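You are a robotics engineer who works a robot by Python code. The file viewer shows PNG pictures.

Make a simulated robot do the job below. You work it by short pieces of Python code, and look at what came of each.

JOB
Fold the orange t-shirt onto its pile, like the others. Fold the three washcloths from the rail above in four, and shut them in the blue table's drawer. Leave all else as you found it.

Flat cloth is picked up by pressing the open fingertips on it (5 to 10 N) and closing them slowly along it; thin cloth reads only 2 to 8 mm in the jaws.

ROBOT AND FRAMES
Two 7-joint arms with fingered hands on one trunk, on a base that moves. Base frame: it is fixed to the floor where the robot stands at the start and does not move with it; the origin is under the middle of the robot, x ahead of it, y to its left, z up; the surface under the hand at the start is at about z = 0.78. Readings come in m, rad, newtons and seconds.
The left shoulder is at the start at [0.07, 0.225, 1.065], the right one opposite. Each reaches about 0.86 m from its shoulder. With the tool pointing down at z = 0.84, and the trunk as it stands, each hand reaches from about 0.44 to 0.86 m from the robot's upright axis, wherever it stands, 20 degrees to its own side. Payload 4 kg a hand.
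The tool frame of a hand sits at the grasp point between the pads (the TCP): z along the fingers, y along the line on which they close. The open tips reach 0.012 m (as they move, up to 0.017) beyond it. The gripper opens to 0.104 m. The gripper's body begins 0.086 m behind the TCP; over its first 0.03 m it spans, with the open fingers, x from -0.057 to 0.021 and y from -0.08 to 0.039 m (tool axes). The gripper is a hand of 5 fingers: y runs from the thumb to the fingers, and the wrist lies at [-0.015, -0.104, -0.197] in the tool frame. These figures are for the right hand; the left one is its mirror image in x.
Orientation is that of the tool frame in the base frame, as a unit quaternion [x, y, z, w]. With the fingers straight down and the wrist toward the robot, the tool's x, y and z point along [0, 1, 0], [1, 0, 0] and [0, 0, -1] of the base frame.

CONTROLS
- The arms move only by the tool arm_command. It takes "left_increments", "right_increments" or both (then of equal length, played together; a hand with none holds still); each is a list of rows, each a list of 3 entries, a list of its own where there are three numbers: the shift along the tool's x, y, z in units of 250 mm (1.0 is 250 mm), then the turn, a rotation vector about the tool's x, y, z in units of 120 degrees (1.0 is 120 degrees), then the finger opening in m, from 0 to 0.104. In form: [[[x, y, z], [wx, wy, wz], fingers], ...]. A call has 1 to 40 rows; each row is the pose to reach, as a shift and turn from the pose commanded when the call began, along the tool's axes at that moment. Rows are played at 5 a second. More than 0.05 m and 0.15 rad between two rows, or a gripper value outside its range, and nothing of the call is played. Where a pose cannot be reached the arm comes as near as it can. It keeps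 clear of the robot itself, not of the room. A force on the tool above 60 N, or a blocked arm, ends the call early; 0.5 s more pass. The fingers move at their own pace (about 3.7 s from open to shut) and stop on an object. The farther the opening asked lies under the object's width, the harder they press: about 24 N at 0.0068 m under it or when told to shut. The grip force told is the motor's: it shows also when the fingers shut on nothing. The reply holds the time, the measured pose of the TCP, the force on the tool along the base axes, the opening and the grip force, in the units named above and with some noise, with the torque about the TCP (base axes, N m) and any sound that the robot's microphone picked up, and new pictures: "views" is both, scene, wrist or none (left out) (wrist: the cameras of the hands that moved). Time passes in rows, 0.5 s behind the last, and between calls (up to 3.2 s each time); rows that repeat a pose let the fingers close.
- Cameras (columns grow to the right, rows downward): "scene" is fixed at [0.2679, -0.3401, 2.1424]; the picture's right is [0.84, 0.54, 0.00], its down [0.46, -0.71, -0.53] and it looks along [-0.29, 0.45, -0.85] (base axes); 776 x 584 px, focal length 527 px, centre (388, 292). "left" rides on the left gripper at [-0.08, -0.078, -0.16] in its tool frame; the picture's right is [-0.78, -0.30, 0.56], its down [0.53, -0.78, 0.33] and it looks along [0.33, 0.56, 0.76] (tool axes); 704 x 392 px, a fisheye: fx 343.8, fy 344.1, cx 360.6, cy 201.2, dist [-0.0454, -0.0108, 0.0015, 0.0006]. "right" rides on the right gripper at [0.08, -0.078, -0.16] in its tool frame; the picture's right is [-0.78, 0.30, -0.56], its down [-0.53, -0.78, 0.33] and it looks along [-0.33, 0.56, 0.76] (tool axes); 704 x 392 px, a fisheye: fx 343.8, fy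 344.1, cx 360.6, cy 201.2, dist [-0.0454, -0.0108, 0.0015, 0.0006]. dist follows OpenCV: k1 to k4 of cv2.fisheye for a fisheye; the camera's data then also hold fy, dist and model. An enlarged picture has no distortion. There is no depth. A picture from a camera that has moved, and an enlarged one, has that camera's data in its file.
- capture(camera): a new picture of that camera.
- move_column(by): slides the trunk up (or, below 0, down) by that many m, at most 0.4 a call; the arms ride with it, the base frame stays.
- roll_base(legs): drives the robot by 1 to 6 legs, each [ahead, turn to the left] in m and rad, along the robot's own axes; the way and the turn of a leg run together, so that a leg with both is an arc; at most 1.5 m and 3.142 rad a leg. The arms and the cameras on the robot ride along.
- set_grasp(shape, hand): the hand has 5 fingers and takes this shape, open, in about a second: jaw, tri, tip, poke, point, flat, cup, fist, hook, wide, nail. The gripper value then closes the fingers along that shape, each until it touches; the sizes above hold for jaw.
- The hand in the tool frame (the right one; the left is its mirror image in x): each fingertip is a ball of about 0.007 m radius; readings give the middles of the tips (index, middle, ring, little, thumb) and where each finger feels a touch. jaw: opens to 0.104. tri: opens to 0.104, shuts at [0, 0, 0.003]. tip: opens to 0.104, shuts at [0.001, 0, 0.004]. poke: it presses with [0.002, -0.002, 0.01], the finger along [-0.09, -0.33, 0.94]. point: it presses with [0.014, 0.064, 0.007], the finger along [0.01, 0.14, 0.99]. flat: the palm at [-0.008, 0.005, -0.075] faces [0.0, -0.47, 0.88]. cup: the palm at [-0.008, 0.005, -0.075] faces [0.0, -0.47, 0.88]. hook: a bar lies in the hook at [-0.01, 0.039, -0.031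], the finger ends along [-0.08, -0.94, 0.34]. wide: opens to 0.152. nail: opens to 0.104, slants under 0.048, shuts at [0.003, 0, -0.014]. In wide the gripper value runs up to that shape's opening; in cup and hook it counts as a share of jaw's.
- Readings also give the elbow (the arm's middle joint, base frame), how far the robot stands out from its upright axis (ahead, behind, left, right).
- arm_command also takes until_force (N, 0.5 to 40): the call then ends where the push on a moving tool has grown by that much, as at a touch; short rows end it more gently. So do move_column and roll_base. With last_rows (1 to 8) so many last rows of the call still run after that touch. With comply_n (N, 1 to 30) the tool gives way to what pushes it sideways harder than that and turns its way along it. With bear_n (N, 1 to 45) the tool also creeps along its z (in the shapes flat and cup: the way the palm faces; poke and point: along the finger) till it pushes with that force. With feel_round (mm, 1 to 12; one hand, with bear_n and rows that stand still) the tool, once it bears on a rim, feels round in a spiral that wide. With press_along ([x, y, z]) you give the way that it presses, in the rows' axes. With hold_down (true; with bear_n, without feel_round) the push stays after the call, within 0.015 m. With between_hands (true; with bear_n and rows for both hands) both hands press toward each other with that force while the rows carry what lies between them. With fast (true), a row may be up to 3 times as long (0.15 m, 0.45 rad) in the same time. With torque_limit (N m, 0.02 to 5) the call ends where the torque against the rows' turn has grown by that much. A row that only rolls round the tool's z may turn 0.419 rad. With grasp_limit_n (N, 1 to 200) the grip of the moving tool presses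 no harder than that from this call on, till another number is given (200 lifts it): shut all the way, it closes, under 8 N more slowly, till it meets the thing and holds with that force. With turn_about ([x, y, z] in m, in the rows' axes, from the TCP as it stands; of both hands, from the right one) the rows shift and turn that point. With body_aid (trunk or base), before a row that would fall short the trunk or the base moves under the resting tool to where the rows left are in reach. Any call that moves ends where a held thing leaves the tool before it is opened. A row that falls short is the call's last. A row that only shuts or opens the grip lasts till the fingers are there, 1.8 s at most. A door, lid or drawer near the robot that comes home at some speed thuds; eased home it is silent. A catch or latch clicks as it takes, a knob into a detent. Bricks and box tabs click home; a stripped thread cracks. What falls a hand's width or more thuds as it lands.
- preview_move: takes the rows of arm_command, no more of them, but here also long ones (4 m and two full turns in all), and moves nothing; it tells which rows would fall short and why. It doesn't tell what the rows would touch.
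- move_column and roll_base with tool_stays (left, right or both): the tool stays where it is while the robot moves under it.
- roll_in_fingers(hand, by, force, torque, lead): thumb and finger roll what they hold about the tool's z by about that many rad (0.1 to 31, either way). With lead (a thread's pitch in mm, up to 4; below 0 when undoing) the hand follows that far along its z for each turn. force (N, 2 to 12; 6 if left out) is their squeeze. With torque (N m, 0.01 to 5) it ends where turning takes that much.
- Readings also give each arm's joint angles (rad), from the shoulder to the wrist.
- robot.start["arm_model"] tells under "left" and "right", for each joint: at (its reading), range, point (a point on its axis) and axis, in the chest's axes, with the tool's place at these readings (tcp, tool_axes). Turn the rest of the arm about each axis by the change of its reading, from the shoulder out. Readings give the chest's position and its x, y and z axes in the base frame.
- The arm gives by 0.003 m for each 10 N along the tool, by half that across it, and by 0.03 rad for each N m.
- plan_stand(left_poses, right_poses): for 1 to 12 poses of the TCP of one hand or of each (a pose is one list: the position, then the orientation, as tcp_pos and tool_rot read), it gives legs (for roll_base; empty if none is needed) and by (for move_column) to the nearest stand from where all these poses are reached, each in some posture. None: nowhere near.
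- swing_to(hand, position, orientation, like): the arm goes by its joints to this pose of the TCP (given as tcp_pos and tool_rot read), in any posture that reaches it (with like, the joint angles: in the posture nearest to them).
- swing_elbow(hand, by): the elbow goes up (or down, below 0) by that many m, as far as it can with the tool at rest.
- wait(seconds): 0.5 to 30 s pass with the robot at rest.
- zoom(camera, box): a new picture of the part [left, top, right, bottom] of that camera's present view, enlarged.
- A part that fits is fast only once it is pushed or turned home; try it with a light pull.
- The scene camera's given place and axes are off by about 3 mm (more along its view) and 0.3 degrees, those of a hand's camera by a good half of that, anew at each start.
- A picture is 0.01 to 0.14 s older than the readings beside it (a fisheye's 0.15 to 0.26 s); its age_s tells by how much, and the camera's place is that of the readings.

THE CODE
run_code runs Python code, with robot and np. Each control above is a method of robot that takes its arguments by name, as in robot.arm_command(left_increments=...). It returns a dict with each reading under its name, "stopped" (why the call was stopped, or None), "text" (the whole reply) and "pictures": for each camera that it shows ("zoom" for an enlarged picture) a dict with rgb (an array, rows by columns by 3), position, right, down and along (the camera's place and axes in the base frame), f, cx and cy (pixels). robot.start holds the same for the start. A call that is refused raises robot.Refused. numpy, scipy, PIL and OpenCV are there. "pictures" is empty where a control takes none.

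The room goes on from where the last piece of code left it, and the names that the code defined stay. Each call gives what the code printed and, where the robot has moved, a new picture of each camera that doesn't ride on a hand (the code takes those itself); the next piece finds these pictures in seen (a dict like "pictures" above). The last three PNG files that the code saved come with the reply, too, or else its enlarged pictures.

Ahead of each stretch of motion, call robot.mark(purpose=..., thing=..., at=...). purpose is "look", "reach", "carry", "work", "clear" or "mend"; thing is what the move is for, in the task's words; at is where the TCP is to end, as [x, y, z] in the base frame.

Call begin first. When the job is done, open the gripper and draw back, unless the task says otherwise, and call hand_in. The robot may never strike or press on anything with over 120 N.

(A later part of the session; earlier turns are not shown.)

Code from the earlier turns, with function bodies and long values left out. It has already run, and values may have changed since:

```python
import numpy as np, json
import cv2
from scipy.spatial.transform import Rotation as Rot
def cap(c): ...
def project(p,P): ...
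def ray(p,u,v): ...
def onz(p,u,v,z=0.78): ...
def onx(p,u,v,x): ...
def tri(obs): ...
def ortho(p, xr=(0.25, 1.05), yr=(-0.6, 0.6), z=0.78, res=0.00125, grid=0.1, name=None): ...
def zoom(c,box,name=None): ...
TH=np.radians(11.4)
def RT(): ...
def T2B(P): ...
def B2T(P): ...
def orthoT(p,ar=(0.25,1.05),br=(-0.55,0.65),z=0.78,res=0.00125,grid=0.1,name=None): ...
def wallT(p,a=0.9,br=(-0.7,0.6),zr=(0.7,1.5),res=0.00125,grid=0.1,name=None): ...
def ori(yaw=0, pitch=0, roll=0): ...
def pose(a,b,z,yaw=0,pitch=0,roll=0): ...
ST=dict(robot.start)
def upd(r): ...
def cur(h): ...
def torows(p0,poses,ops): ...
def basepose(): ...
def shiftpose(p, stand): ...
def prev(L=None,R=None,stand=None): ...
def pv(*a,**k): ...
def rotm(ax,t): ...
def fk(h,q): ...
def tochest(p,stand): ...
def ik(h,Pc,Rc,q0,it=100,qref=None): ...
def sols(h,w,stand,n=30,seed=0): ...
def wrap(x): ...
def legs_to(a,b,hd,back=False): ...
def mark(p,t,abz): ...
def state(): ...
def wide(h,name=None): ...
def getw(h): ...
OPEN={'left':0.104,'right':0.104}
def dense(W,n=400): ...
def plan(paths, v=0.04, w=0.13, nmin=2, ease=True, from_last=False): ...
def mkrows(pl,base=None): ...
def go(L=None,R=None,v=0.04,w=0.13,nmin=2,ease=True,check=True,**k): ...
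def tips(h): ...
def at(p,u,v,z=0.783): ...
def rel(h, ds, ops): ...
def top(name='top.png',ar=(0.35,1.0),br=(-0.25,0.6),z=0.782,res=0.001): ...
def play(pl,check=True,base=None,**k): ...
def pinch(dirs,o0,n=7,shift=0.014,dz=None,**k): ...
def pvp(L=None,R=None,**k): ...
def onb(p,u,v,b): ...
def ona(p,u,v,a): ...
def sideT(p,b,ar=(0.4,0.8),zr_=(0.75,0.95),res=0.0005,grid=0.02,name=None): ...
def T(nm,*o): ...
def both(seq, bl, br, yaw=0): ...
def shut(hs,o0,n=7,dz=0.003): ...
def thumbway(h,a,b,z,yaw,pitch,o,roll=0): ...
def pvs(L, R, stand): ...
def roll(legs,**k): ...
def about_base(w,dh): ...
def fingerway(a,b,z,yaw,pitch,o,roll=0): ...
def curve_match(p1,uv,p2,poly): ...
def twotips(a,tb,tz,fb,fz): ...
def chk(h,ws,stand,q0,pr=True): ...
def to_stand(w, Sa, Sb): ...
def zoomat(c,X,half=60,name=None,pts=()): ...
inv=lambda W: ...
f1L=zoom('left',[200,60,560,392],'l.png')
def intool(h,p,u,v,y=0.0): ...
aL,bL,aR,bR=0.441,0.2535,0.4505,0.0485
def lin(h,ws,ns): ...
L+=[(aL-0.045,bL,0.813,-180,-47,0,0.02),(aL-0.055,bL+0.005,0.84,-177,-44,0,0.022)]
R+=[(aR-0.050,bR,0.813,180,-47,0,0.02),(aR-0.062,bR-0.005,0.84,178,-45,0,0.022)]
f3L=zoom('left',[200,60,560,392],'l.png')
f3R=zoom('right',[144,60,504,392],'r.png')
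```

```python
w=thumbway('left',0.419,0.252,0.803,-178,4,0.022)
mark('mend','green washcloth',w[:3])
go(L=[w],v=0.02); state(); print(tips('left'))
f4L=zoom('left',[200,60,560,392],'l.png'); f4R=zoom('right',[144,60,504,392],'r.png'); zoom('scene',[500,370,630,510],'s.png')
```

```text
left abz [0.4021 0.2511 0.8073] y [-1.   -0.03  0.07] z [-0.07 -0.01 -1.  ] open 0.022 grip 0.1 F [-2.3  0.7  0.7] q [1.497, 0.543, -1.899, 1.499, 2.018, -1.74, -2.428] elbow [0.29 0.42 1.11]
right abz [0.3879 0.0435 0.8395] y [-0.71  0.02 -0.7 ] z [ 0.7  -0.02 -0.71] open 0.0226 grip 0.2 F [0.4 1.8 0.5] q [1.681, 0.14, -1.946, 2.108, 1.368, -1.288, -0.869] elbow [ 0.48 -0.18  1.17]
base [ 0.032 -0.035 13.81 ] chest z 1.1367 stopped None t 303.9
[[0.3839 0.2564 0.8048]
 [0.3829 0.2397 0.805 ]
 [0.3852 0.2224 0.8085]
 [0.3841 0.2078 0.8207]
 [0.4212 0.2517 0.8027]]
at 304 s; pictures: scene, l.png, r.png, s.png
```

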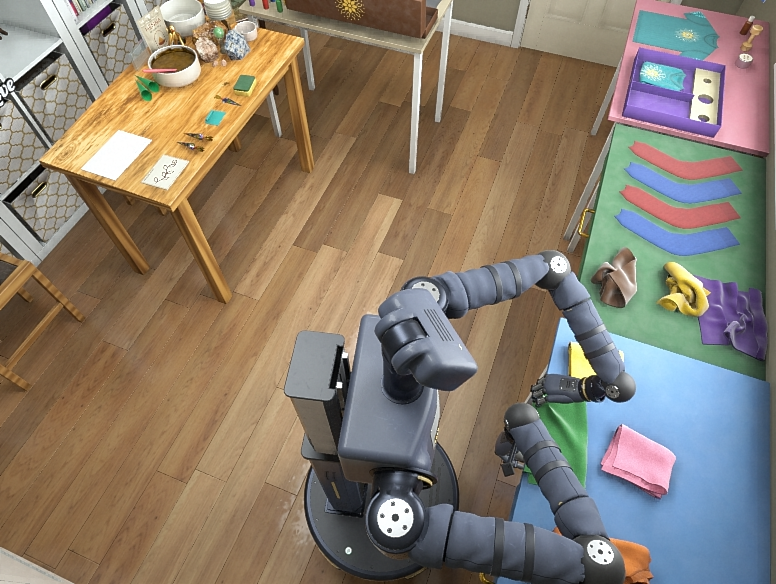

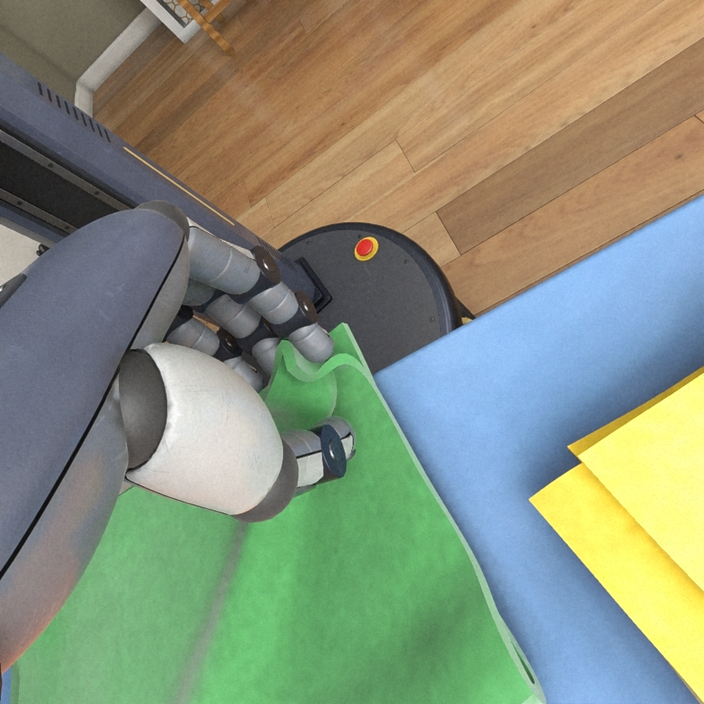

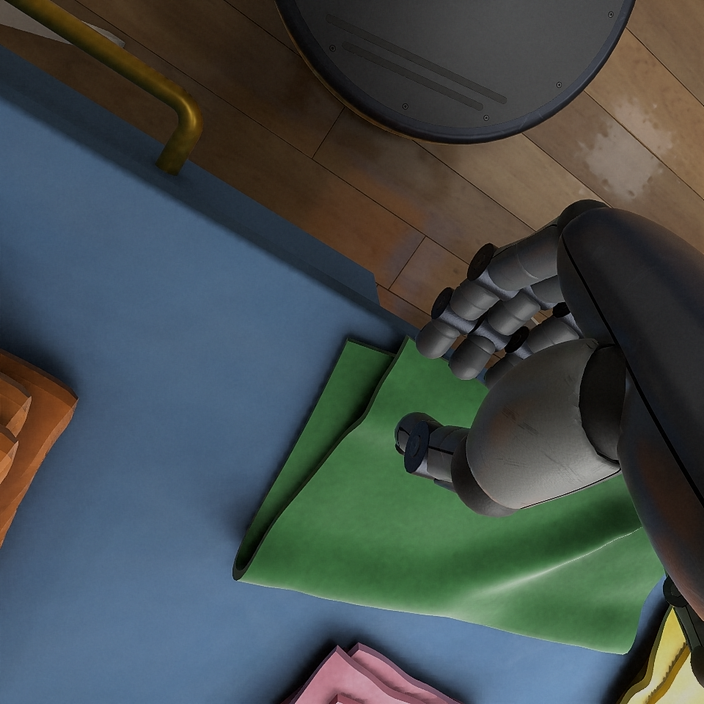

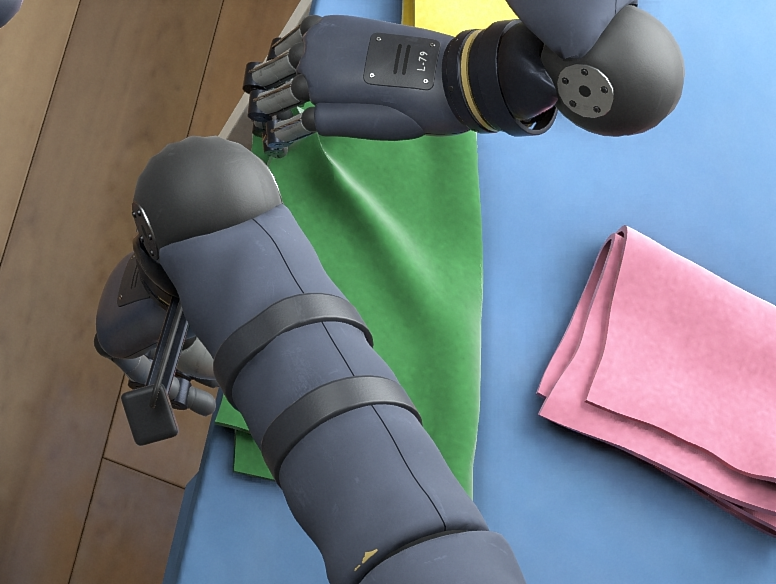

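```python
w=getw('left'); w[2]=0.794
mark('mend','green washcloth',w[:3])
go(L=[w],v=0.004,ease=False,until_force=6); state(); print(tips('left'))
wr=fingerway(0.432,0.082,0.812,178,-25,0.022)
mark('mend','green washcloth',wr[:3])
go(R=[wr],v=0.025)
w2=list(wr); w2[2]-=0.022
go(R=[w2],v=0.004,ease=False,until_force=5); state(); print(tips('right'))
f4R=zoom('right',[144,60,504,392],'r.png')
```

```text
STOPPED: stopped in row 4 (left hand): the force on the tool changed by as much as was asked; the commanded pose now lies on the row's line, as far along as the tool got
left abz [0.4023 0.2512 0.7985] y [-1.   -0.03  0.07] z [-0.07 -0.01 -1.  ] open 0.0232 grip 0.1 F [-2.2  0.8  2.9] q [1.478, 0.539, -1.897, 1.489, 2.0, -1.728, -2.433] elbow [0.29 0.42 1.1 ]
right abz [0.3876 0.0434 0.8397] y [-0.71  0.02 -0.7 ] z [ 0.7  -0.02 -0.71] open 0.0226 grip 0.1 F [-0.3  1.1  0.9] q [1.681, 0.14, -1.944, 2.108, 1.37, -1.288, -0.869] elbow [ 0.48 -0.18  1.17]
base [ 0.032 -0.035 13.81 ] chest z 1.1366 stopped stopped in row 4 (left hand): the force on the tool changed by as much as was asked; the commanded pose now lies on the row's line, as far along as the tool got t 305.4
[[0.3842 0.2565 0.7959]
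 [0.3843 0.2388 0.7957]
 [0.3854 0.2225 0.7996]
 [0.3844 0.2079 0.8119]
 [0.4204 0.2518 0.7944]]
STOPPED: stopped in row 6 (right hand): the force on the tool changed by as much as was asked; the commanded pose now lies on the row's line, as far along as the tool got
left abz [0.4015 0.2511 0.7993] y [-1.   -0.03  0.07] z [-0.07 -0.01 -1.  ] open 0.0232 grip 0.0 F [-1.2  0.2  1.4] q [1.482, 0.541, -1.895, 1.494, 2.002, -1.731, -2.429] elbow [0.29 0.42 1.1 ]
right abz [0.4467 0.0813 0.8053] y [-0.91  0.04 -0.42] z [ 0.42 -0.02 -0.91] open 0.0217 grip 0.1 F [0.8 0.9 3.4] q [1.534, 0.19, -1.859, 1.653, 1.726, -1.25, -1.45] elbow [ 0.48 -0.2   1.12]
base [ 0.032 -0.035 13.81 ] chest z 1.1356 stopped stopped in row 6 (right hand): the force on the tool changed by as much as was asked; the commanded pose now lies on the row's line, as far along as the tool got t 308.8
[[0.4327 0.0756 0.7951]
 [0.4333 0.0936 0.7952]
 [0.4305 0.1095 0.7982]
 [0.4245 0.1248 0.8072]
 [0.465  0.0804 0.8107]]
at 309 s; pictures: scene, r.png
```

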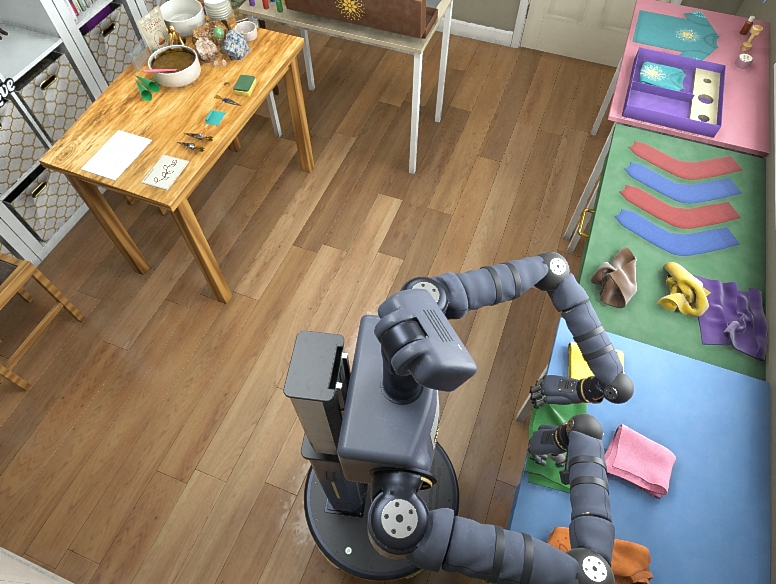

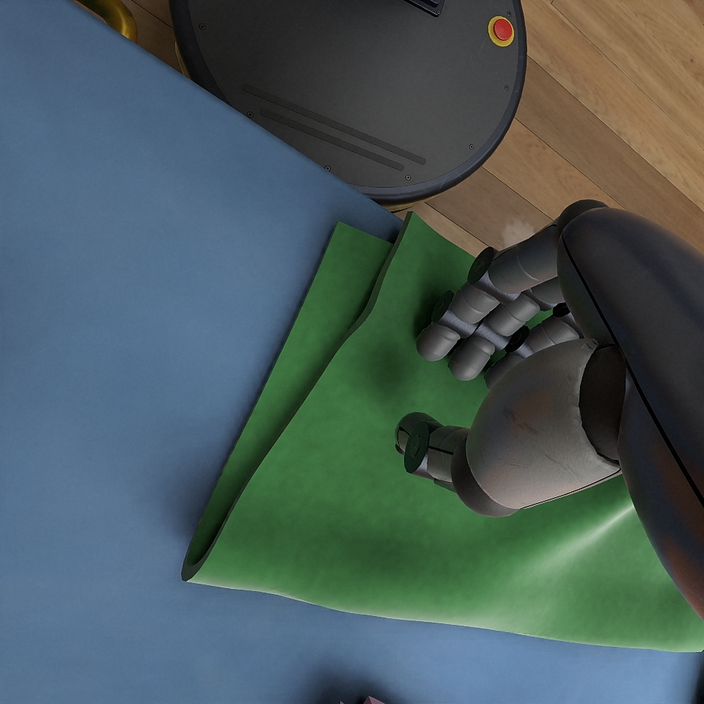

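```python
mark('mend','green washcloth',(0.452,0.056,0.805))
n=9; s=np.r_[0,0,np.linspace(0,1,n-2)]
r=upd(robot.arm_command(left_increments=rel('left',[np.array([0,0,-0.0022])]*n,[0.022]*n),right_increments=rel('right',[np.array([0.005*x,-0.025*x,0.0002]) for x in s],[0.022]*n)))
state()
f4R=zoom('right',[144,60,504,392],'r.png'); f4L=zoom('left',[200,60,560,392],'l.png'); zoom('scene',[500,370,630,510],'s.png')
```

```text
left abz [0.4016 0.2508 0.798 ] y [-1.   -0.03  0.07] z [-0.07 -0.01 -1.  ] open 0.0161 grip 0.2 F [-1.7 -0.3  4.2] q [1.478, 0.541, -1.895, 1.494, 1.998, -1.728, -2.429] elbow [0.29 0.42 1.1 ]
right abz [0.4508 0.0571 0.8058] y [-0.91  0.03 -0.42] z [ 0.42 -0.02 -0.91] open 0.0217 grip 0.1 F [-0.4  4.7  4. ] q [1.538, 0.265, -1.862, 1.717, 1.712, -1.246, -1.459] elbow [ 0.49 -0.23  1.12]
base [ 0.032 -0.035 13.81 ] chest z 1.1357 stopped None t 311.1
at 311 s; pictures: scene, r.png, l.png, s.png
```

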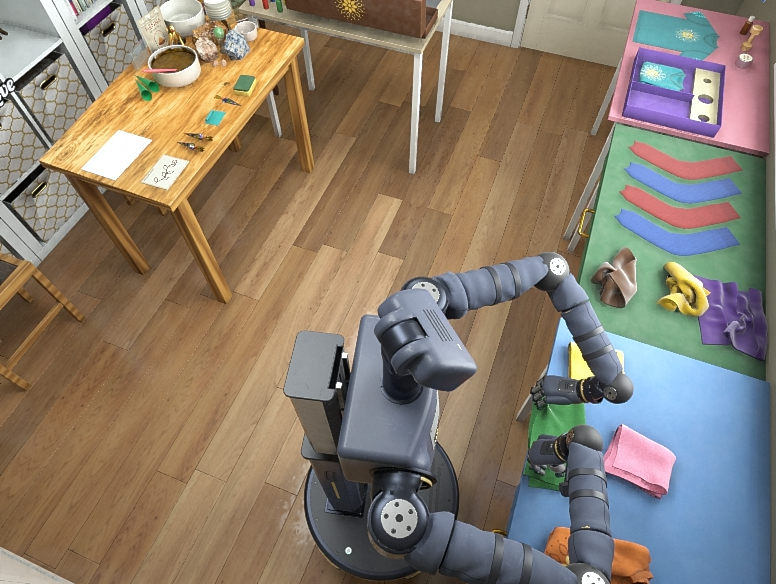

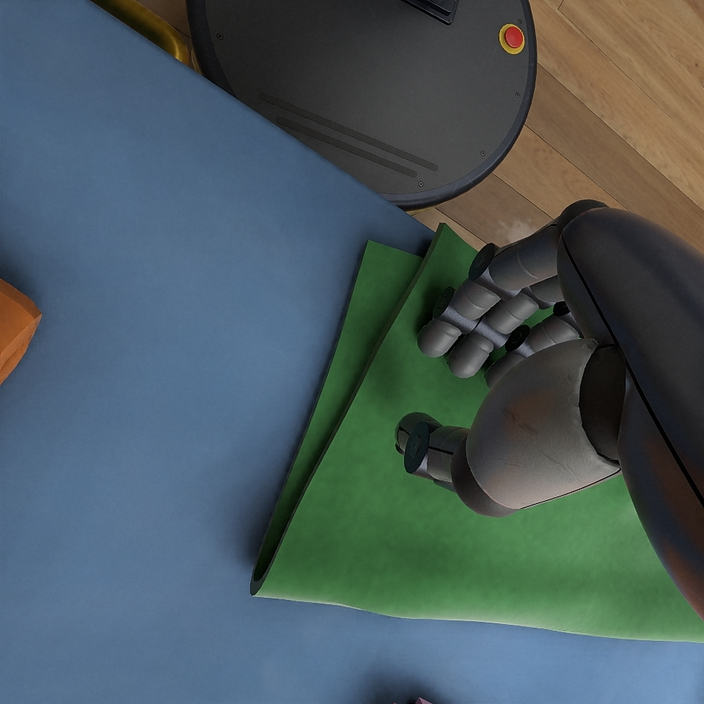

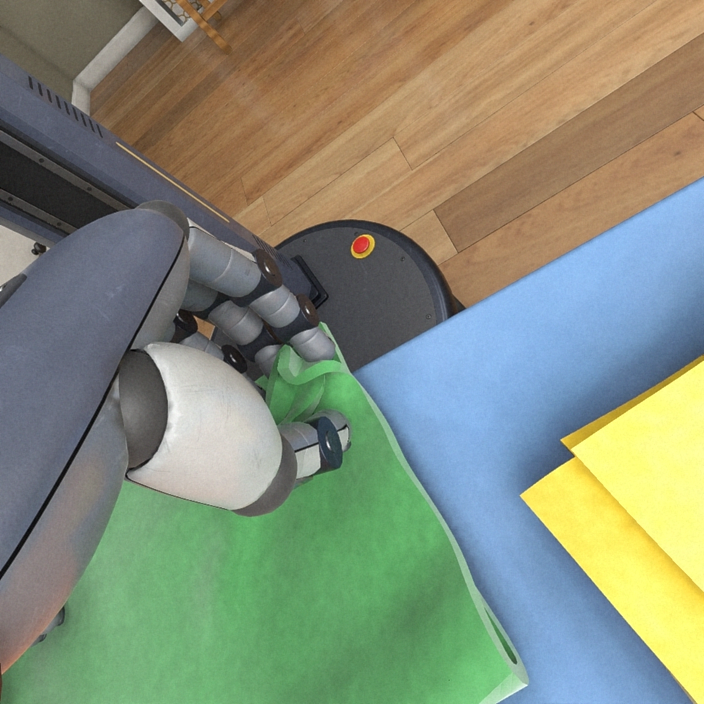

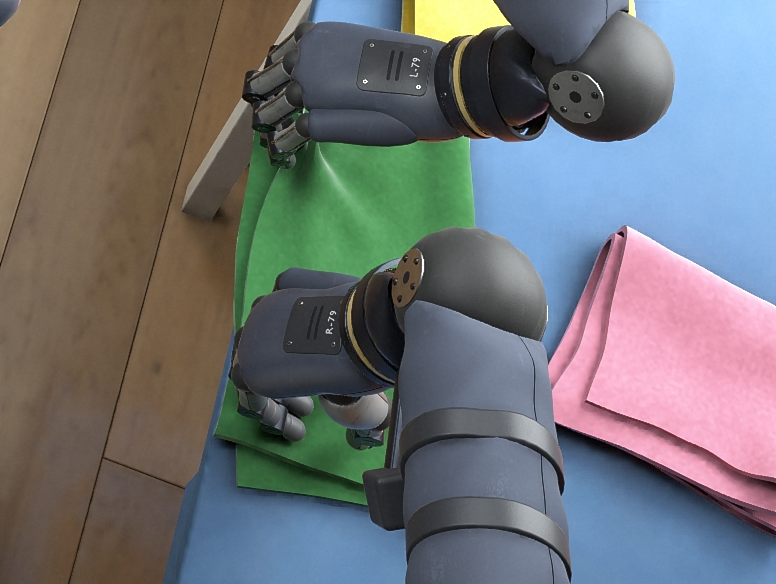

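```python
mark('mend','green washcloth',(0.372,0.251,0.80))
n=9; s=np.r_[np.linspace(0,1,n)[1:],1]
do=0.062
r=upd(robot.arm_command(left_increments=rel('left',[np.array([-do/2*x,-0.001*x,0.0018*x]) for x in s],[0.022+do*x for x in s])))
OPEN['left']=0.022+do
state(); print(tips('left'))
f4R=zoom('right',[144,60,504,392],'r.png'); f4L=zoom('left',[200,60,560,392],'l.png'); zoom('scene',[500,370,630,510],'s.png')
```

```text
left abz [0.3712 0.2505 0.7985] y [-1.   -0.03  0.06] z [-0.06 -0.01 -1.  ] open 0.0849 grip 0.0 F [ 1.6 -0.4  3.1] q [1.477, 0.613, -1.894, 1.635, 1.981, -1.696, -2.361] elbow [0.28 0.44 1.1 ]
right abz [0.4519 0.0565 0.8055] y [-0.91  0.04 -0.42] z [ 0.42 -0.02 -0.91] open 0.0229 grip 0.1 F [0.2 1.9 3.4] q [1.538, 0.265, -1.864, 1.714, 1.712, -1.25, -1.461] elbow [ 0.49 -0.23  1.12]
base [ 0.032 -0.035 13.81 ] chest z 1.1357 stopped None t 313.4
[[0.3222 0.2552 0.7972]
 [0.3228 0.2378 0.7978]
 [0.3227 0.2212 0.8009]
 [0.327  0.207  0.816 ]
 [0.4285 0.2521 0.7926]]
at 314 s; pictures: scene, r.png, l.png, s.png
```

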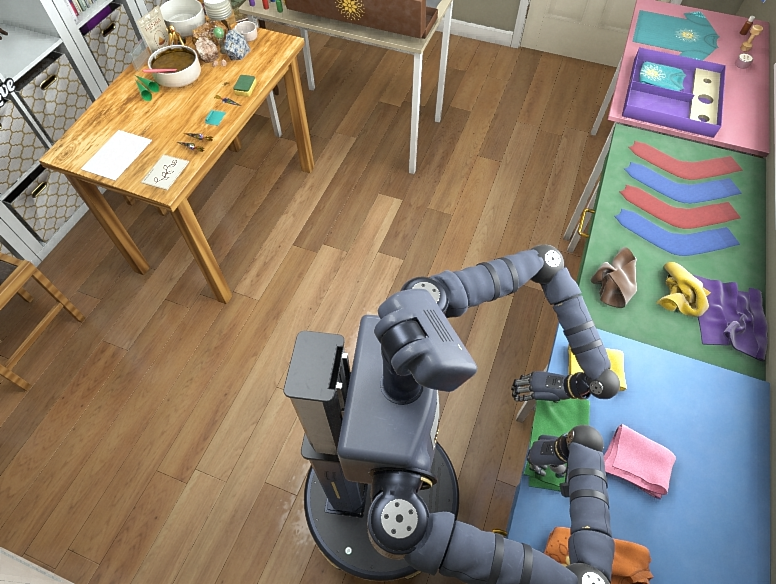

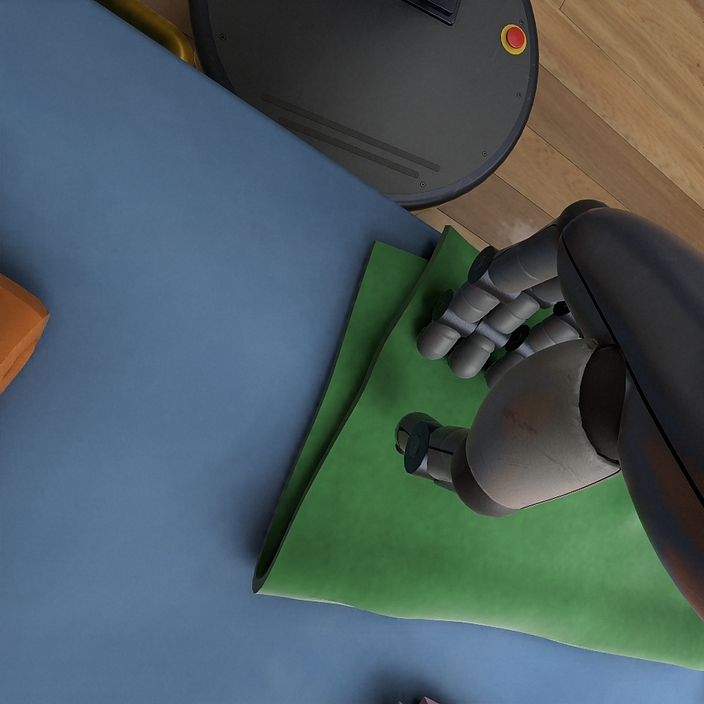

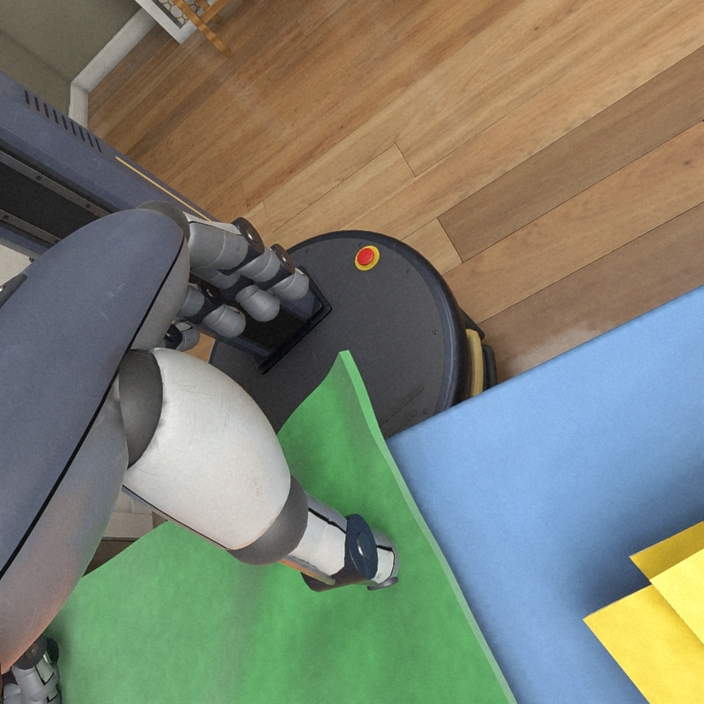

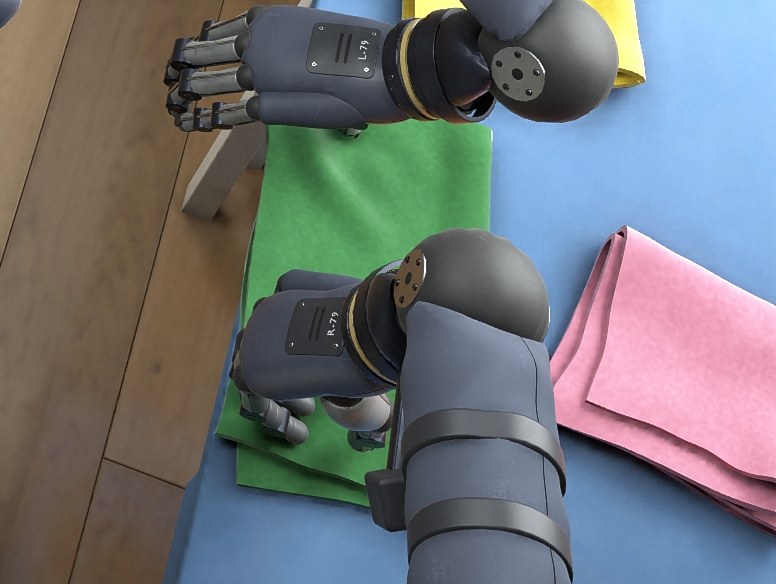

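```python
wl=thumbway('left',0.452,0.264,0.838,-83,2,0.028)
L=[(0.372,0.251,0.825,-176,4,0,0.08),(0.42,0.25,0.85,-130,3,0,0.05),wl]
R=[(0.45,0.056,0.835,178,-26,0,0.022),(0.39,-0.03,0.90,180,-38,0,0.026),(0.345,-0.17,0.90,180,-48,0,0.03)]
print(pvp(L=L,R=R))
mark('reach','green washcloth',wl[:3])
go(L=L,R=R); state()
h1R=wide('right','r.png'); f5L=zoom('left',[150,0,560,392],'l.png'); top('t0.png')
```

```text
(15, 'right hand would fall short: row 11, 12, 13, 14, 15 (row 11: joint 4 at its end (1 is at the shoulder); short by 0.019 m and 0.017 rad; the last pose is in reach with the trunk moved by 0.2 m; with body_aid the robot looks for a place from which the rows are in reach)')
Traceback (most recent call last):
  File "code125", line 6, in <module>
    go(L=L,R=R); state()
    ~~^^^^^^^^^
  File "code13", line 62, in go
    return play(plan(paths,v,w,nmin,ease),check,**k)
  File "code20", line 13, in play
    raise RuntimeError('NOT PLAYED: '+' | '.join(l for l in t.split('\n') if 'fingertips at' not in l))
RuntimeError: NOT PLAYED: right hand would fall short: row 11, 12, 13, 14, 15 (row 11: joint 4 at its end (1 is at the shoulder); short by 0.019 m and 0.017 rad; the last pose is in reach with the trunk moved by 0.2 m; with body_aid the robot looks for a place from which the rows are in reach)
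at 314 s; pictures: scene
```

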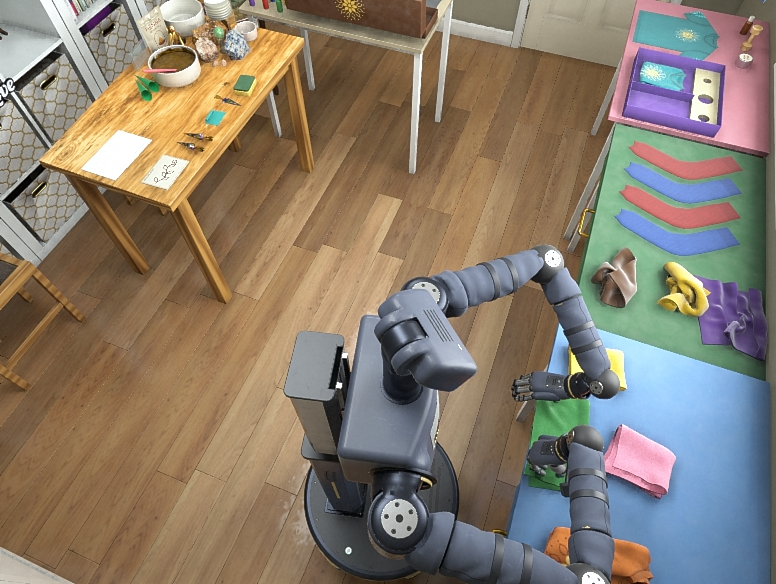

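```python
cL=wide('left','l.png'); cR=wide('right','r.png'); cS=zoom('scene',[290,270,520,584],'s.png')
```

```text
at 314 s; pictures: l.png, r.png, s.png
```

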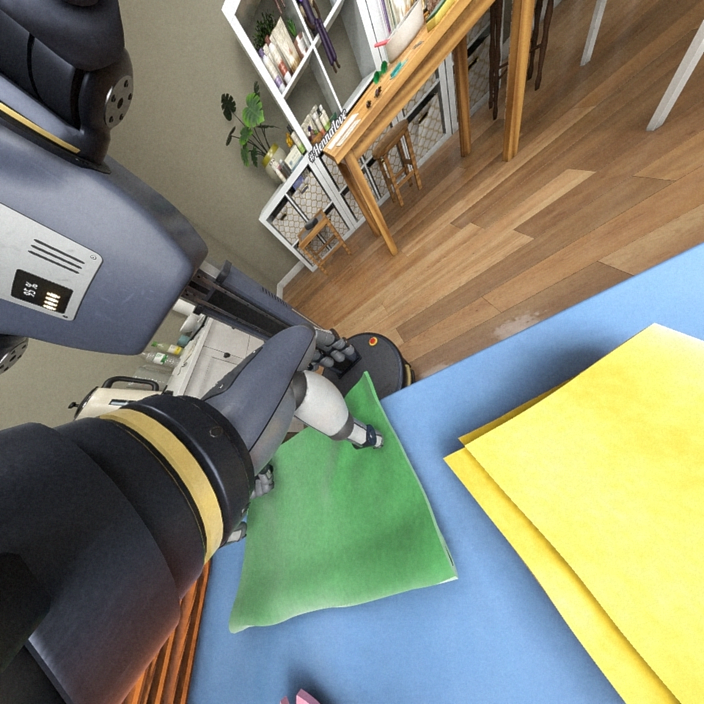

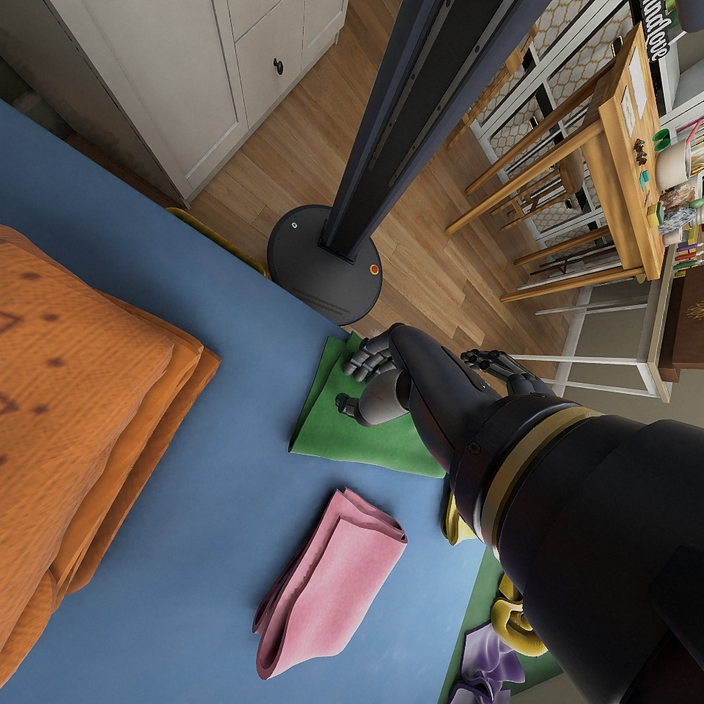

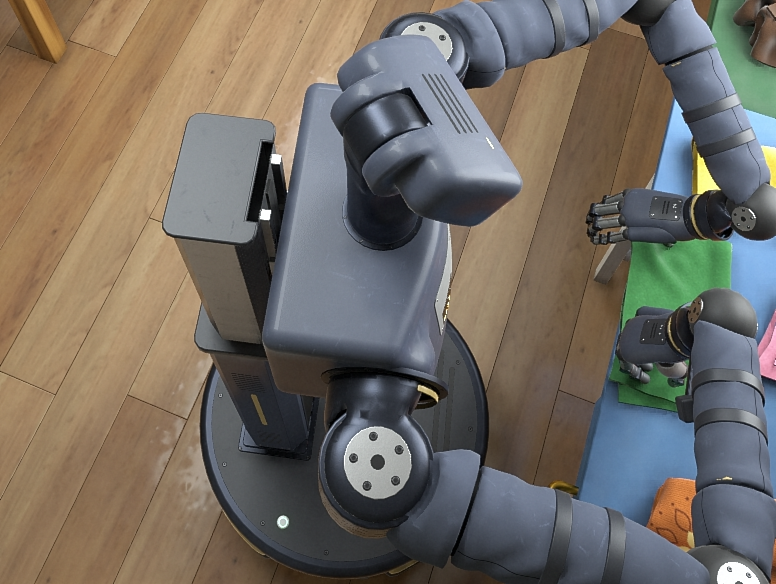

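```python
def ray(p,u,v):
    return np.array(p['position']), np.array(p['along'])+np.array(p['right'])*(u-p['cx'])/p['f']+np.array(p['down'])*(v-p['cy'])/p['f']
a0,b0,h0=basepose(); Qb=Rot.from_euler('z',-(TH+np.radians(h0))); Ob=T2B([a0,b0,0])
for (u,v) in((207,250),(142,352),(193,268),(165,318)):
    o,d=ray(cL,u,v); o=Qb.apply(o-Ob); d=Qb.apply(d)
    print((u,v),[ (o+d*(x-o[0])/d[0]).round(3) for x in (0.05,0.1,0.14)])
T('bendL',(f3R,188,108),(cS,566,487))
for z in (0.70,0.72,0.74): print(z,at(f3R,188,108,z),at(f3R,172,166,z),at(cR,172,211,z),at(cR,262,268,z))
for a in (0.39,0.40,0.41): print(a,ona(f3R,172,166,a),ona(f3R,375,272,a))
```

```text
(207, 250) [array([0.05 , 0.129, 0.961]), array([0.1  , 0.143, 0.96 ]), array([0.14 , 0.155, 0.959])]
(142, 352) [array([ 0.05 , -0.162,  0.96 ]), array([ 0.1  , -0.115,  0.959]), array([ 0.14 , -0.078,  0.959])]
(193, 268) [array([0.05 , 0.082, 0.964]), array([0.1  , 0.101, 0.963]), array([0.14 , 0.117, 0.962])]
(165, 318) [array([ 0.05 , -0.052,  0.959]), array([ 0.1  , -0.018,  0.958]), array([0.14 , 0.01 , 0.958])]
Traceback (most recent call last):
  File "code127", line 7, in <module>
    T('bendL',(f3R,188,108),(cS,566,487))
    ~^^^^^^^^^^^^^^^^^^^^^^^^^^^^^^^^^^^^
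  File "code56", line 3, in T
    X,e=tri(list(o)); print(nm,B2T(X).round(4),np.round(e,4)); return B2T(X)
        ~~~^^^^^^^^^
  File "code2", line 37, in tri
    d=ray(p,u,v); M=np.eye(3)-np.outer(d,d); A+=M; b+=M@p['position']
                    ~~~~~~~~~^~~~~~~~~~~~~~
ValueError: operands could not be broadcast together with shapes (3,3) (6,6)
at 314 s; pictures: none, as the robot has not moved
```

```python
def ray(p,u,v):
    if p.get('dist') is not None and p.get('model'):
        K=np.array([[p['f'],0,p['cx']],[0,p.get('fy',p['f']),p['cy']],[0,0,1.]])
        x,y=cv2.fisheye.undistortPoints(np.array([[[u,v]]],float),K,np.array(p['dist'],float))[0,0]
    else: x,y=(u-p['cx'])/p['f'],(v-p['cy'])/p['f']
    d=np.array(p['along'])+np.array(p['right'])*x+np.array(p['down'])*y
    return d/np.linalg.norm(d)
print(at(f1L,214,76),'expect 0.4115 0.2637')
T('bendL',(f3R,188,108),(cS,566,487))
for z in (0.70,0.72,0.74): print(z,at(f3R,188,108,z),at(f3R,172,166,z),at(cR,172,211,z),at(cR,262,268,z))
for a in (0.39,0.40,0.41): print(a,ona(f3R,172,166,a),ona(f3R,375,272,a))
```

```text
[0.4115 0.2637 0.783 ] expect 0.4115 0.2637
bendL [ 0.3801 -0.1045  0.7033] [0.0091 0.0091]
0.7 [ 0.3714 -0.1051  0.7   ] [ 0.4035 -0.0978  0.7   ] [ 0.3698 -0.2224  0.7   ] [ 0.3645 -0.1096  0.7   ]
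0.72 [ 0.3685 -0.1006  0.72  ] [ 0.3985 -0.0937  0.72  ] [ 0.3756 -0.2082  0.72  ] [ 0.3707 -0.1034  0.72  ]
0.74 [ 0.3656 -0.096   0.74  ] [ 0.3935 -0.0896  0.74  ] [ 0.3814 -0.1941  0.74  ] [ 0.3769 -0.0973  0.74  ]
0.39 [ 0.39   -0.0867  0.7541] [0.39   0.0259 0.719 ]
0.4 [ 0.4    -0.0949  0.7141] [0.4    0.0355 0.6733]
0.41 [ 0.41   -0.1031  0.674 ] [0.41   0.0452 0.6277]
at 314 s; pictures: none, as the robot has not moved
```

```python
Sc=tuple(basepose())+(0.071,)
def pv_at(stand,L=None,R=None,preL=(),preR=()):
    kw={}
    for h,W,pre in(('left',L,preL),('right',R,preR)):
        if W is None: continue
        Ws=list(pre)+[to_stand(w,stand,Sc) for w in W]
        kw[h+'_increments']=torows(cur(h),[pose(*w[:6]) for w in Ws],[0.03]*len(Ws))
    t=robot.preview_move(**kw)['text']; return ' | '.join(l for l in t.split('\n') if 'fingertips at' not in l)
park=[(0.45,0.0,0.93,150,-15,0),(0.46,-0.24,0.95,80,5,0)]
for stand in ((0.0,-0.035,-15),(-0.02,-0.03,-10),(0.0,-0.03,-25)):
    for p_ in (30,50):
        R=[(0.34,-0.22,0.85,30,25,0),(0.32,-0.158,0.75,0,p_,0),(0.369,-0.158,0.715,0,p_,0),(0.25,-0.158,0.715,0,p_,0),(0.13,-0.158,0.715,0,p_,0)]
        print(stand,p_,'R',pv_at(stand,R=R,preR=park))
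    L=[(0.47,0.21,0.80,-83,12,0),(0.67,0.22,0.80,-98,12,0),(0.515,0.44,0.80,-80,12,0),(0.4,0.1,0.93,-90,22,0),(0.28,-0.1,0.88,-90,22,0),(0.28,-0.22,0.78,-90,20,0),(0.28,-0.19,0.69,-90,20,0),(0.28,-0.05,0.69,-90,20,0)]
    print(stand,'L',pv_at(stand,L=L,preL=[(0.45,0.25,0.85,-90,0,0)]))
```

```text
(0.0, -0.035, -15) 30 R every row is in reach
(0.0, -0.035, -15) 50 R every row is in reach
(0.0, -0.035, -15) L left hand would fall short: row 6 (row 6: joint 4 at its end (1 is at the shoulder); short by 0.094 m and 0.0 rad; another posture of the arm reaches the last pose; with body_aid the robot looks for a place from which the rows are in reach)
(-0.02, -0.03, -10) 30 R every row is in reach
(-0.02, -0.03, -10) 50 R every row is in reach
(-0.02, -0.03, -10) L left hand would fall short: row 3, 4 (row 3: the arm is stretched; short by 0.02 m and 0.035 rad; another posture of the arm reaches the last pose; with body_aid the robot looks for a place from which the rows are in reach)
(0.0, -0.03, -25) 30 R every row is in reach
(0.0, -0.03, -25) 50 R every row is in reach
(0.0, -0.03, -25) L left hand would fall short: row 6, 7 (row 6: joint 4 at its end (1 is at the shoulder); short by 0.156 m and 0.0 rad; another posture of the arm reaches the last pose; with body_aid the robot looks for a place from which the rows are in reach)
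at 314 s; pictures: scene
```

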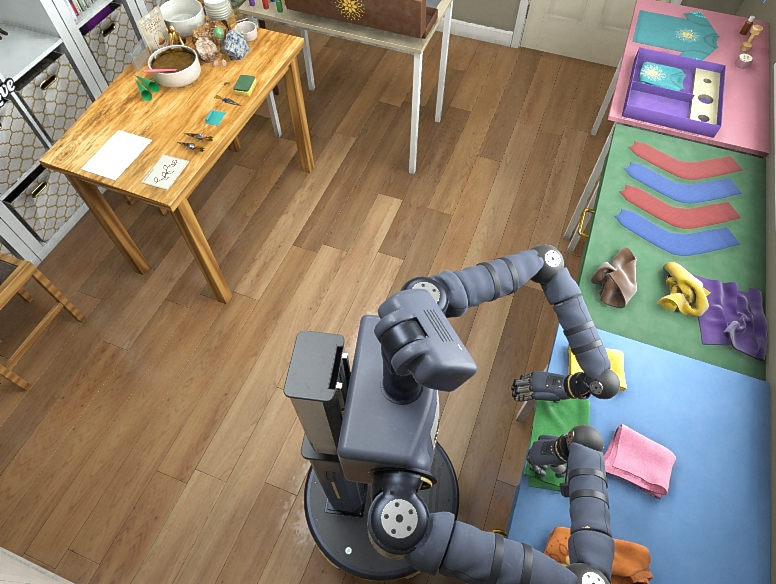

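```python
wl=thumbway('left',0.452,0.264,0.838,-83,2,0.028)
L=[(0.372,0.251,0.825,-176,4,0,0.08),(0.42,0.25,0.85,-130,3,0,0.05),wl]
R=[(0.45,0.056,0.84,176,-25,0,0.022),(0.445,-0.03,0.94,140,-12,0,0.026),(0.47,-0.22,0.95,85,5,0,0.03)]
print(pvp(L=L,R=R))
mark('reach','green washcloth',wl[:3])
go(L=L,R=R); state()
h1R=wide('right','r.png'); f5L=zoom('left',[150,0,560,392],'l.png'); top('t0.png')
```

```text
(17, 'every row is in reach')
left abz [0.4539 0.2432 0.8407] y [ 0.12 -0.99  0.03] z [ 0.   -0.03 -1.  ] open 0.0295 grip 0.1 F [-0.9 -0.1  0.6] q [1.548, 0.925, -1.854, 1.717, 2.173, -0.92, -1.201] elbow [0.19 0.5  1.13]
right abz [ 0.4707 -0.2199  0.9497] y [0.09 0.99 0.09] z [ 0.01  0.09 -1.  ] open 0.0291 grip 0.0 F [-1.4  2.8  1.9] q [1.641, 1.59, -1.635, 2.162, 2.08, -1.019, -0.819] elbow [ 0.25 -0.55  1.14]
base [ 0.032 -0.035 13.81 ] chest z 1.1359 stopped None t 317.4
at 317 s; pictures: scene, r.png, l.png, t0.png
```

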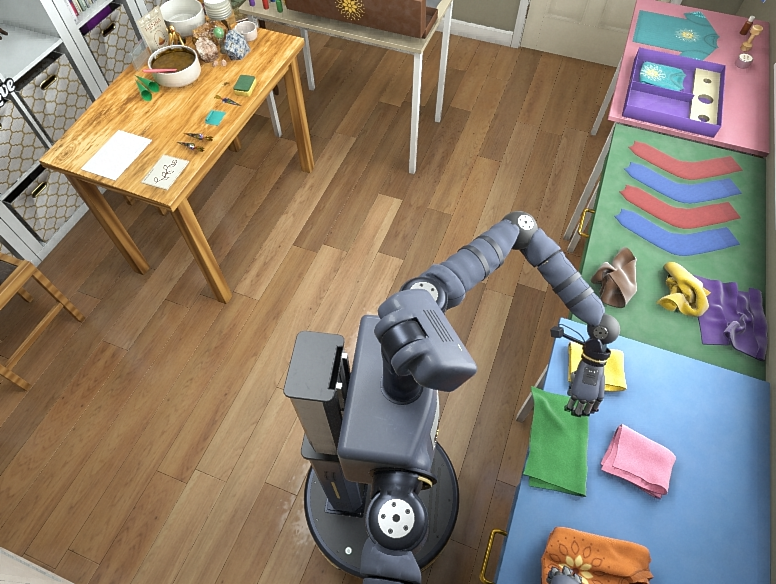

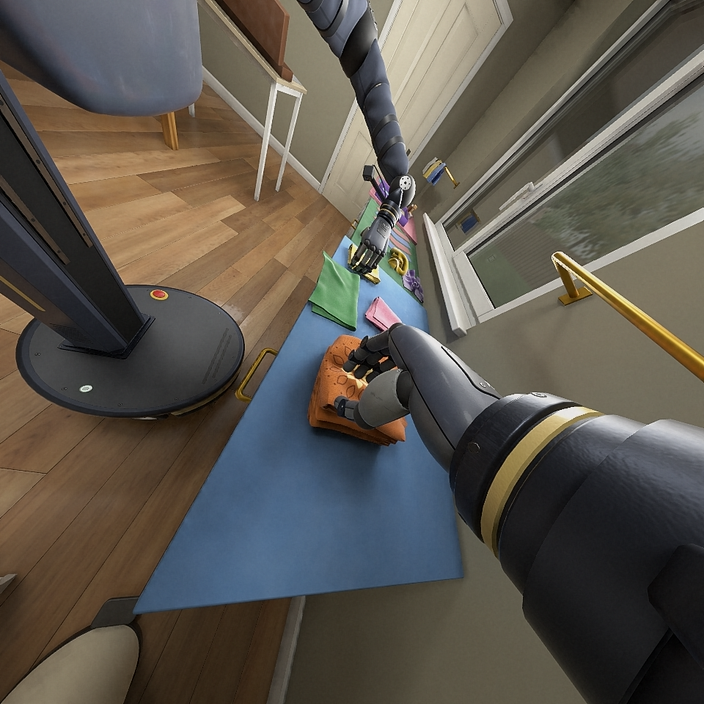

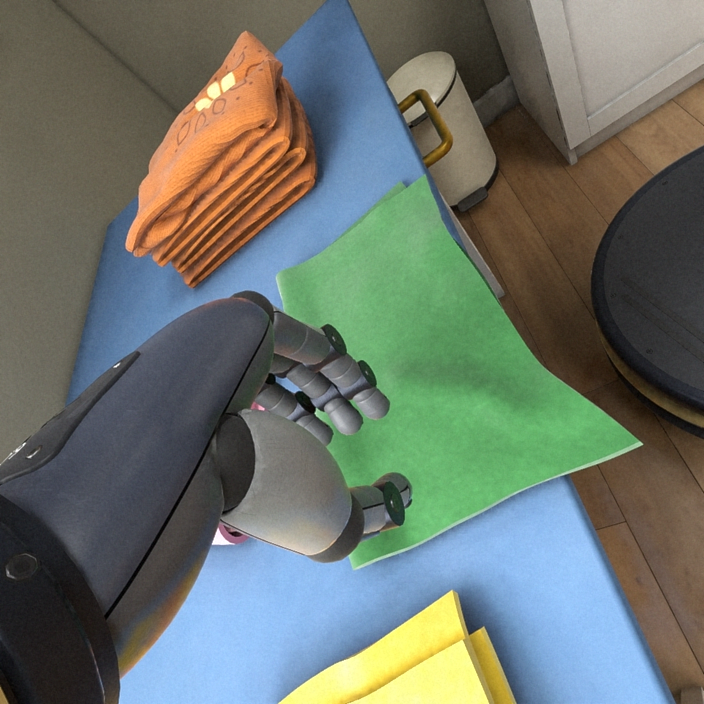

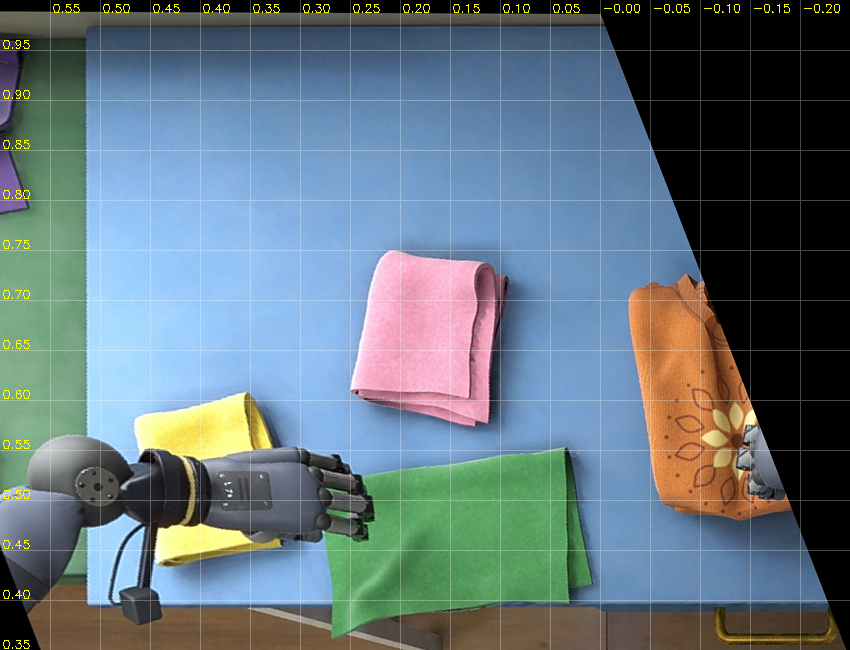

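```python
z1=zoom('left',[330,200,550,392],'l.png')
for uv in((355,568),(430,538),(500,500),(567,473),(641,444),(277,275),(426,176),(402,183)): print(uv,at(f5L,*uv,0.786))
zoom('scene',[515,375,605,505],'s.png')
```

```text
(355, 568) [0.5144 0.2841 0.786 ]
(430, 538) [0.4643 0.2807 0.786 ]
(500, 500) [0.4226 0.2736 0.786 ]
(567, 473) [0.3887 0.2715 0.786 ]
(641, 444) [0.3559 0.2697 0.786 ]
(277, 275) [0.5527 0.0216 0.786 ]
(426, 176) [0.3929 0.0311 0.786 ]
(402, 183) [0.4122 0.0204 0.786 ]
at 317 s; pictures: l.png, s.png
```

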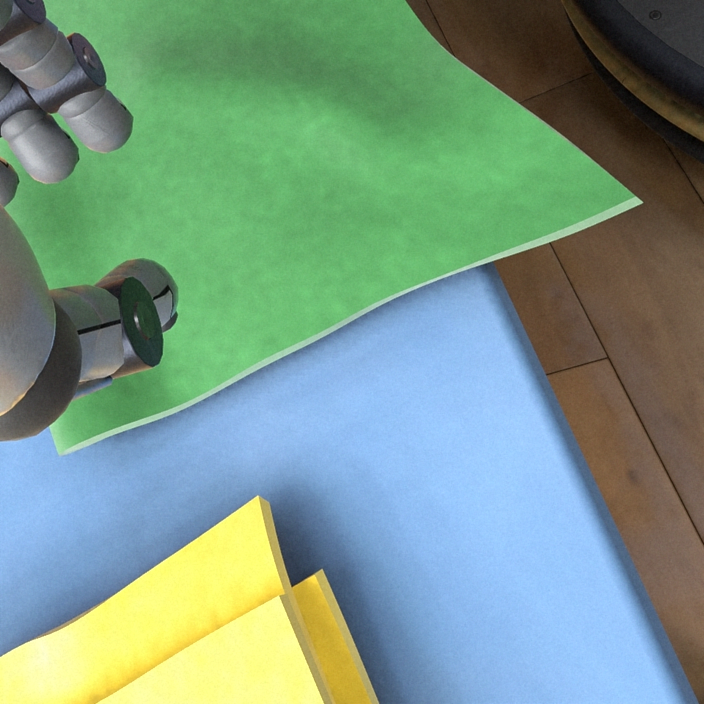

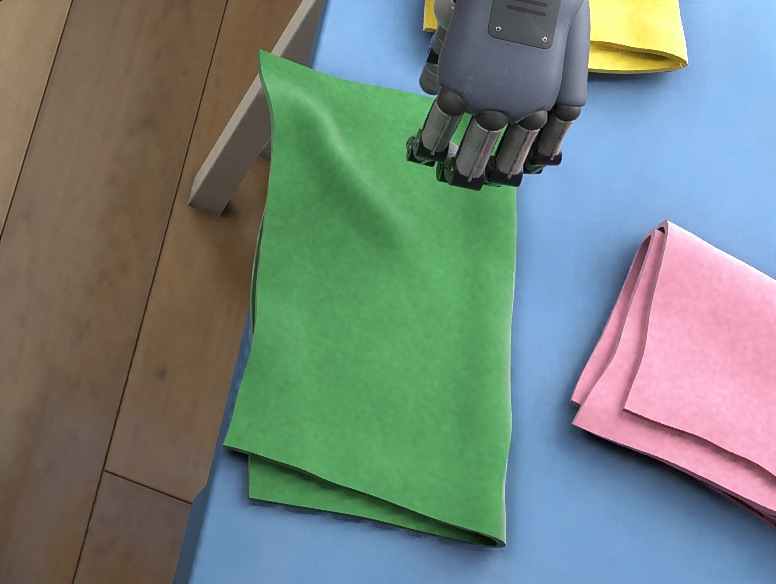

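```python
w=thumbway('left',0.450,0.264,0.803,-83,2,0.028); print(w)
mark('reach','green washcloth',(w[0],w[1],0.797))
go(L=[w],v=0.02)
w2=list(w); w2[2]=0.791
go(L=[w2],v=0.004,ease=False,until_force=6); state(); print(tips('left'))
mark('work','green washcloth',(w[0],w[1]-0.01,0.796))
pinch({'left':(0.12,-0.99)},0.028,n=7,shift=0.010,dz={'left':-0.0018}); state()
zoom('left',[250,130,470,350],'l.png'); zoom('scene',[515,375,605,505],'s.png')
```

```text
(np.float64(0.45254493764552794), np.float64(0.2432731461772266), np.float64(0.8067310619118099), -83, 2, 0, 0.028)
STOPPED: stopped in row 4 (left hand): the force on the tool changed by as much as was asked; the commanded pose now lies on the row's line, as far along as the tool got
left abz [0.4526 0.2429 0.7981] y [ 0.12 -0.99  0.03] z [ 0.   -0.03 -1.  ] open 0.026 grip 0.2 F [-0.7  0.1  2.8] q [1.487, 0.899, -1.892, 1.676, 2.175, -0.853, -1.267] elbow [0.2  0.49 1.11]
right abz [ 0.4703 -0.2197  0.9496] y [0.08 0.99 0.09] z [ 0.01  0.09 -1.  ] open 0.0291 grip 0.0 F [-0.8  1.2  1.3] q [1.646, 1.588, -1.63, 2.162, 2.082, -1.028, -0.812] elbow [ 0.25 -0.55  1.13]
base [ 0.032 -0.035 13.81 ] chest z 1.1323 stopped stopped in row 4 (left hand): the force on the tool changed by as much as was asked; the commanded pose now lies on the row's line, as far along as the tool got t 320.1
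[[0.4493 0.2224 0.7947]
 [0.4664 0.2238 0.7956]
 [0.4825 0.2247 0.7993]
 [0.498  0.2241 0.8108]
 [0.4504 0.2645 0.7937]]
left abz [0.4536 0.2334 0.7967] y [ 0.12 -0.99  0.04] z [ 0.   -0.04 -1.  ] open 0.0077 grip 23.9 F [2.6 2.5 4.4] q [1.482, 0.881, -1.892, 1.684, 2.164, -0.838, -1.243] elbow [0.2  0.49 1.11]
right abz [ 0.4704 -0.2197  0.9497] y [0.08 0.99 0.09] z [ 0.01  0.09 -1.  ] open 0.0291 grip 0.0 F [-0.9  1.1  1.5] q [1.646, 1.588, -1.63, 2.162, 2.082, -1.028, -0.812] elbow [ 0.25 -0.55  1.13]
base [ 0.032 -0.035 13.81 ] chest z 1.1323 stopped None t 322.4
at 323 s; pictures: scene, l.png, s.png
```

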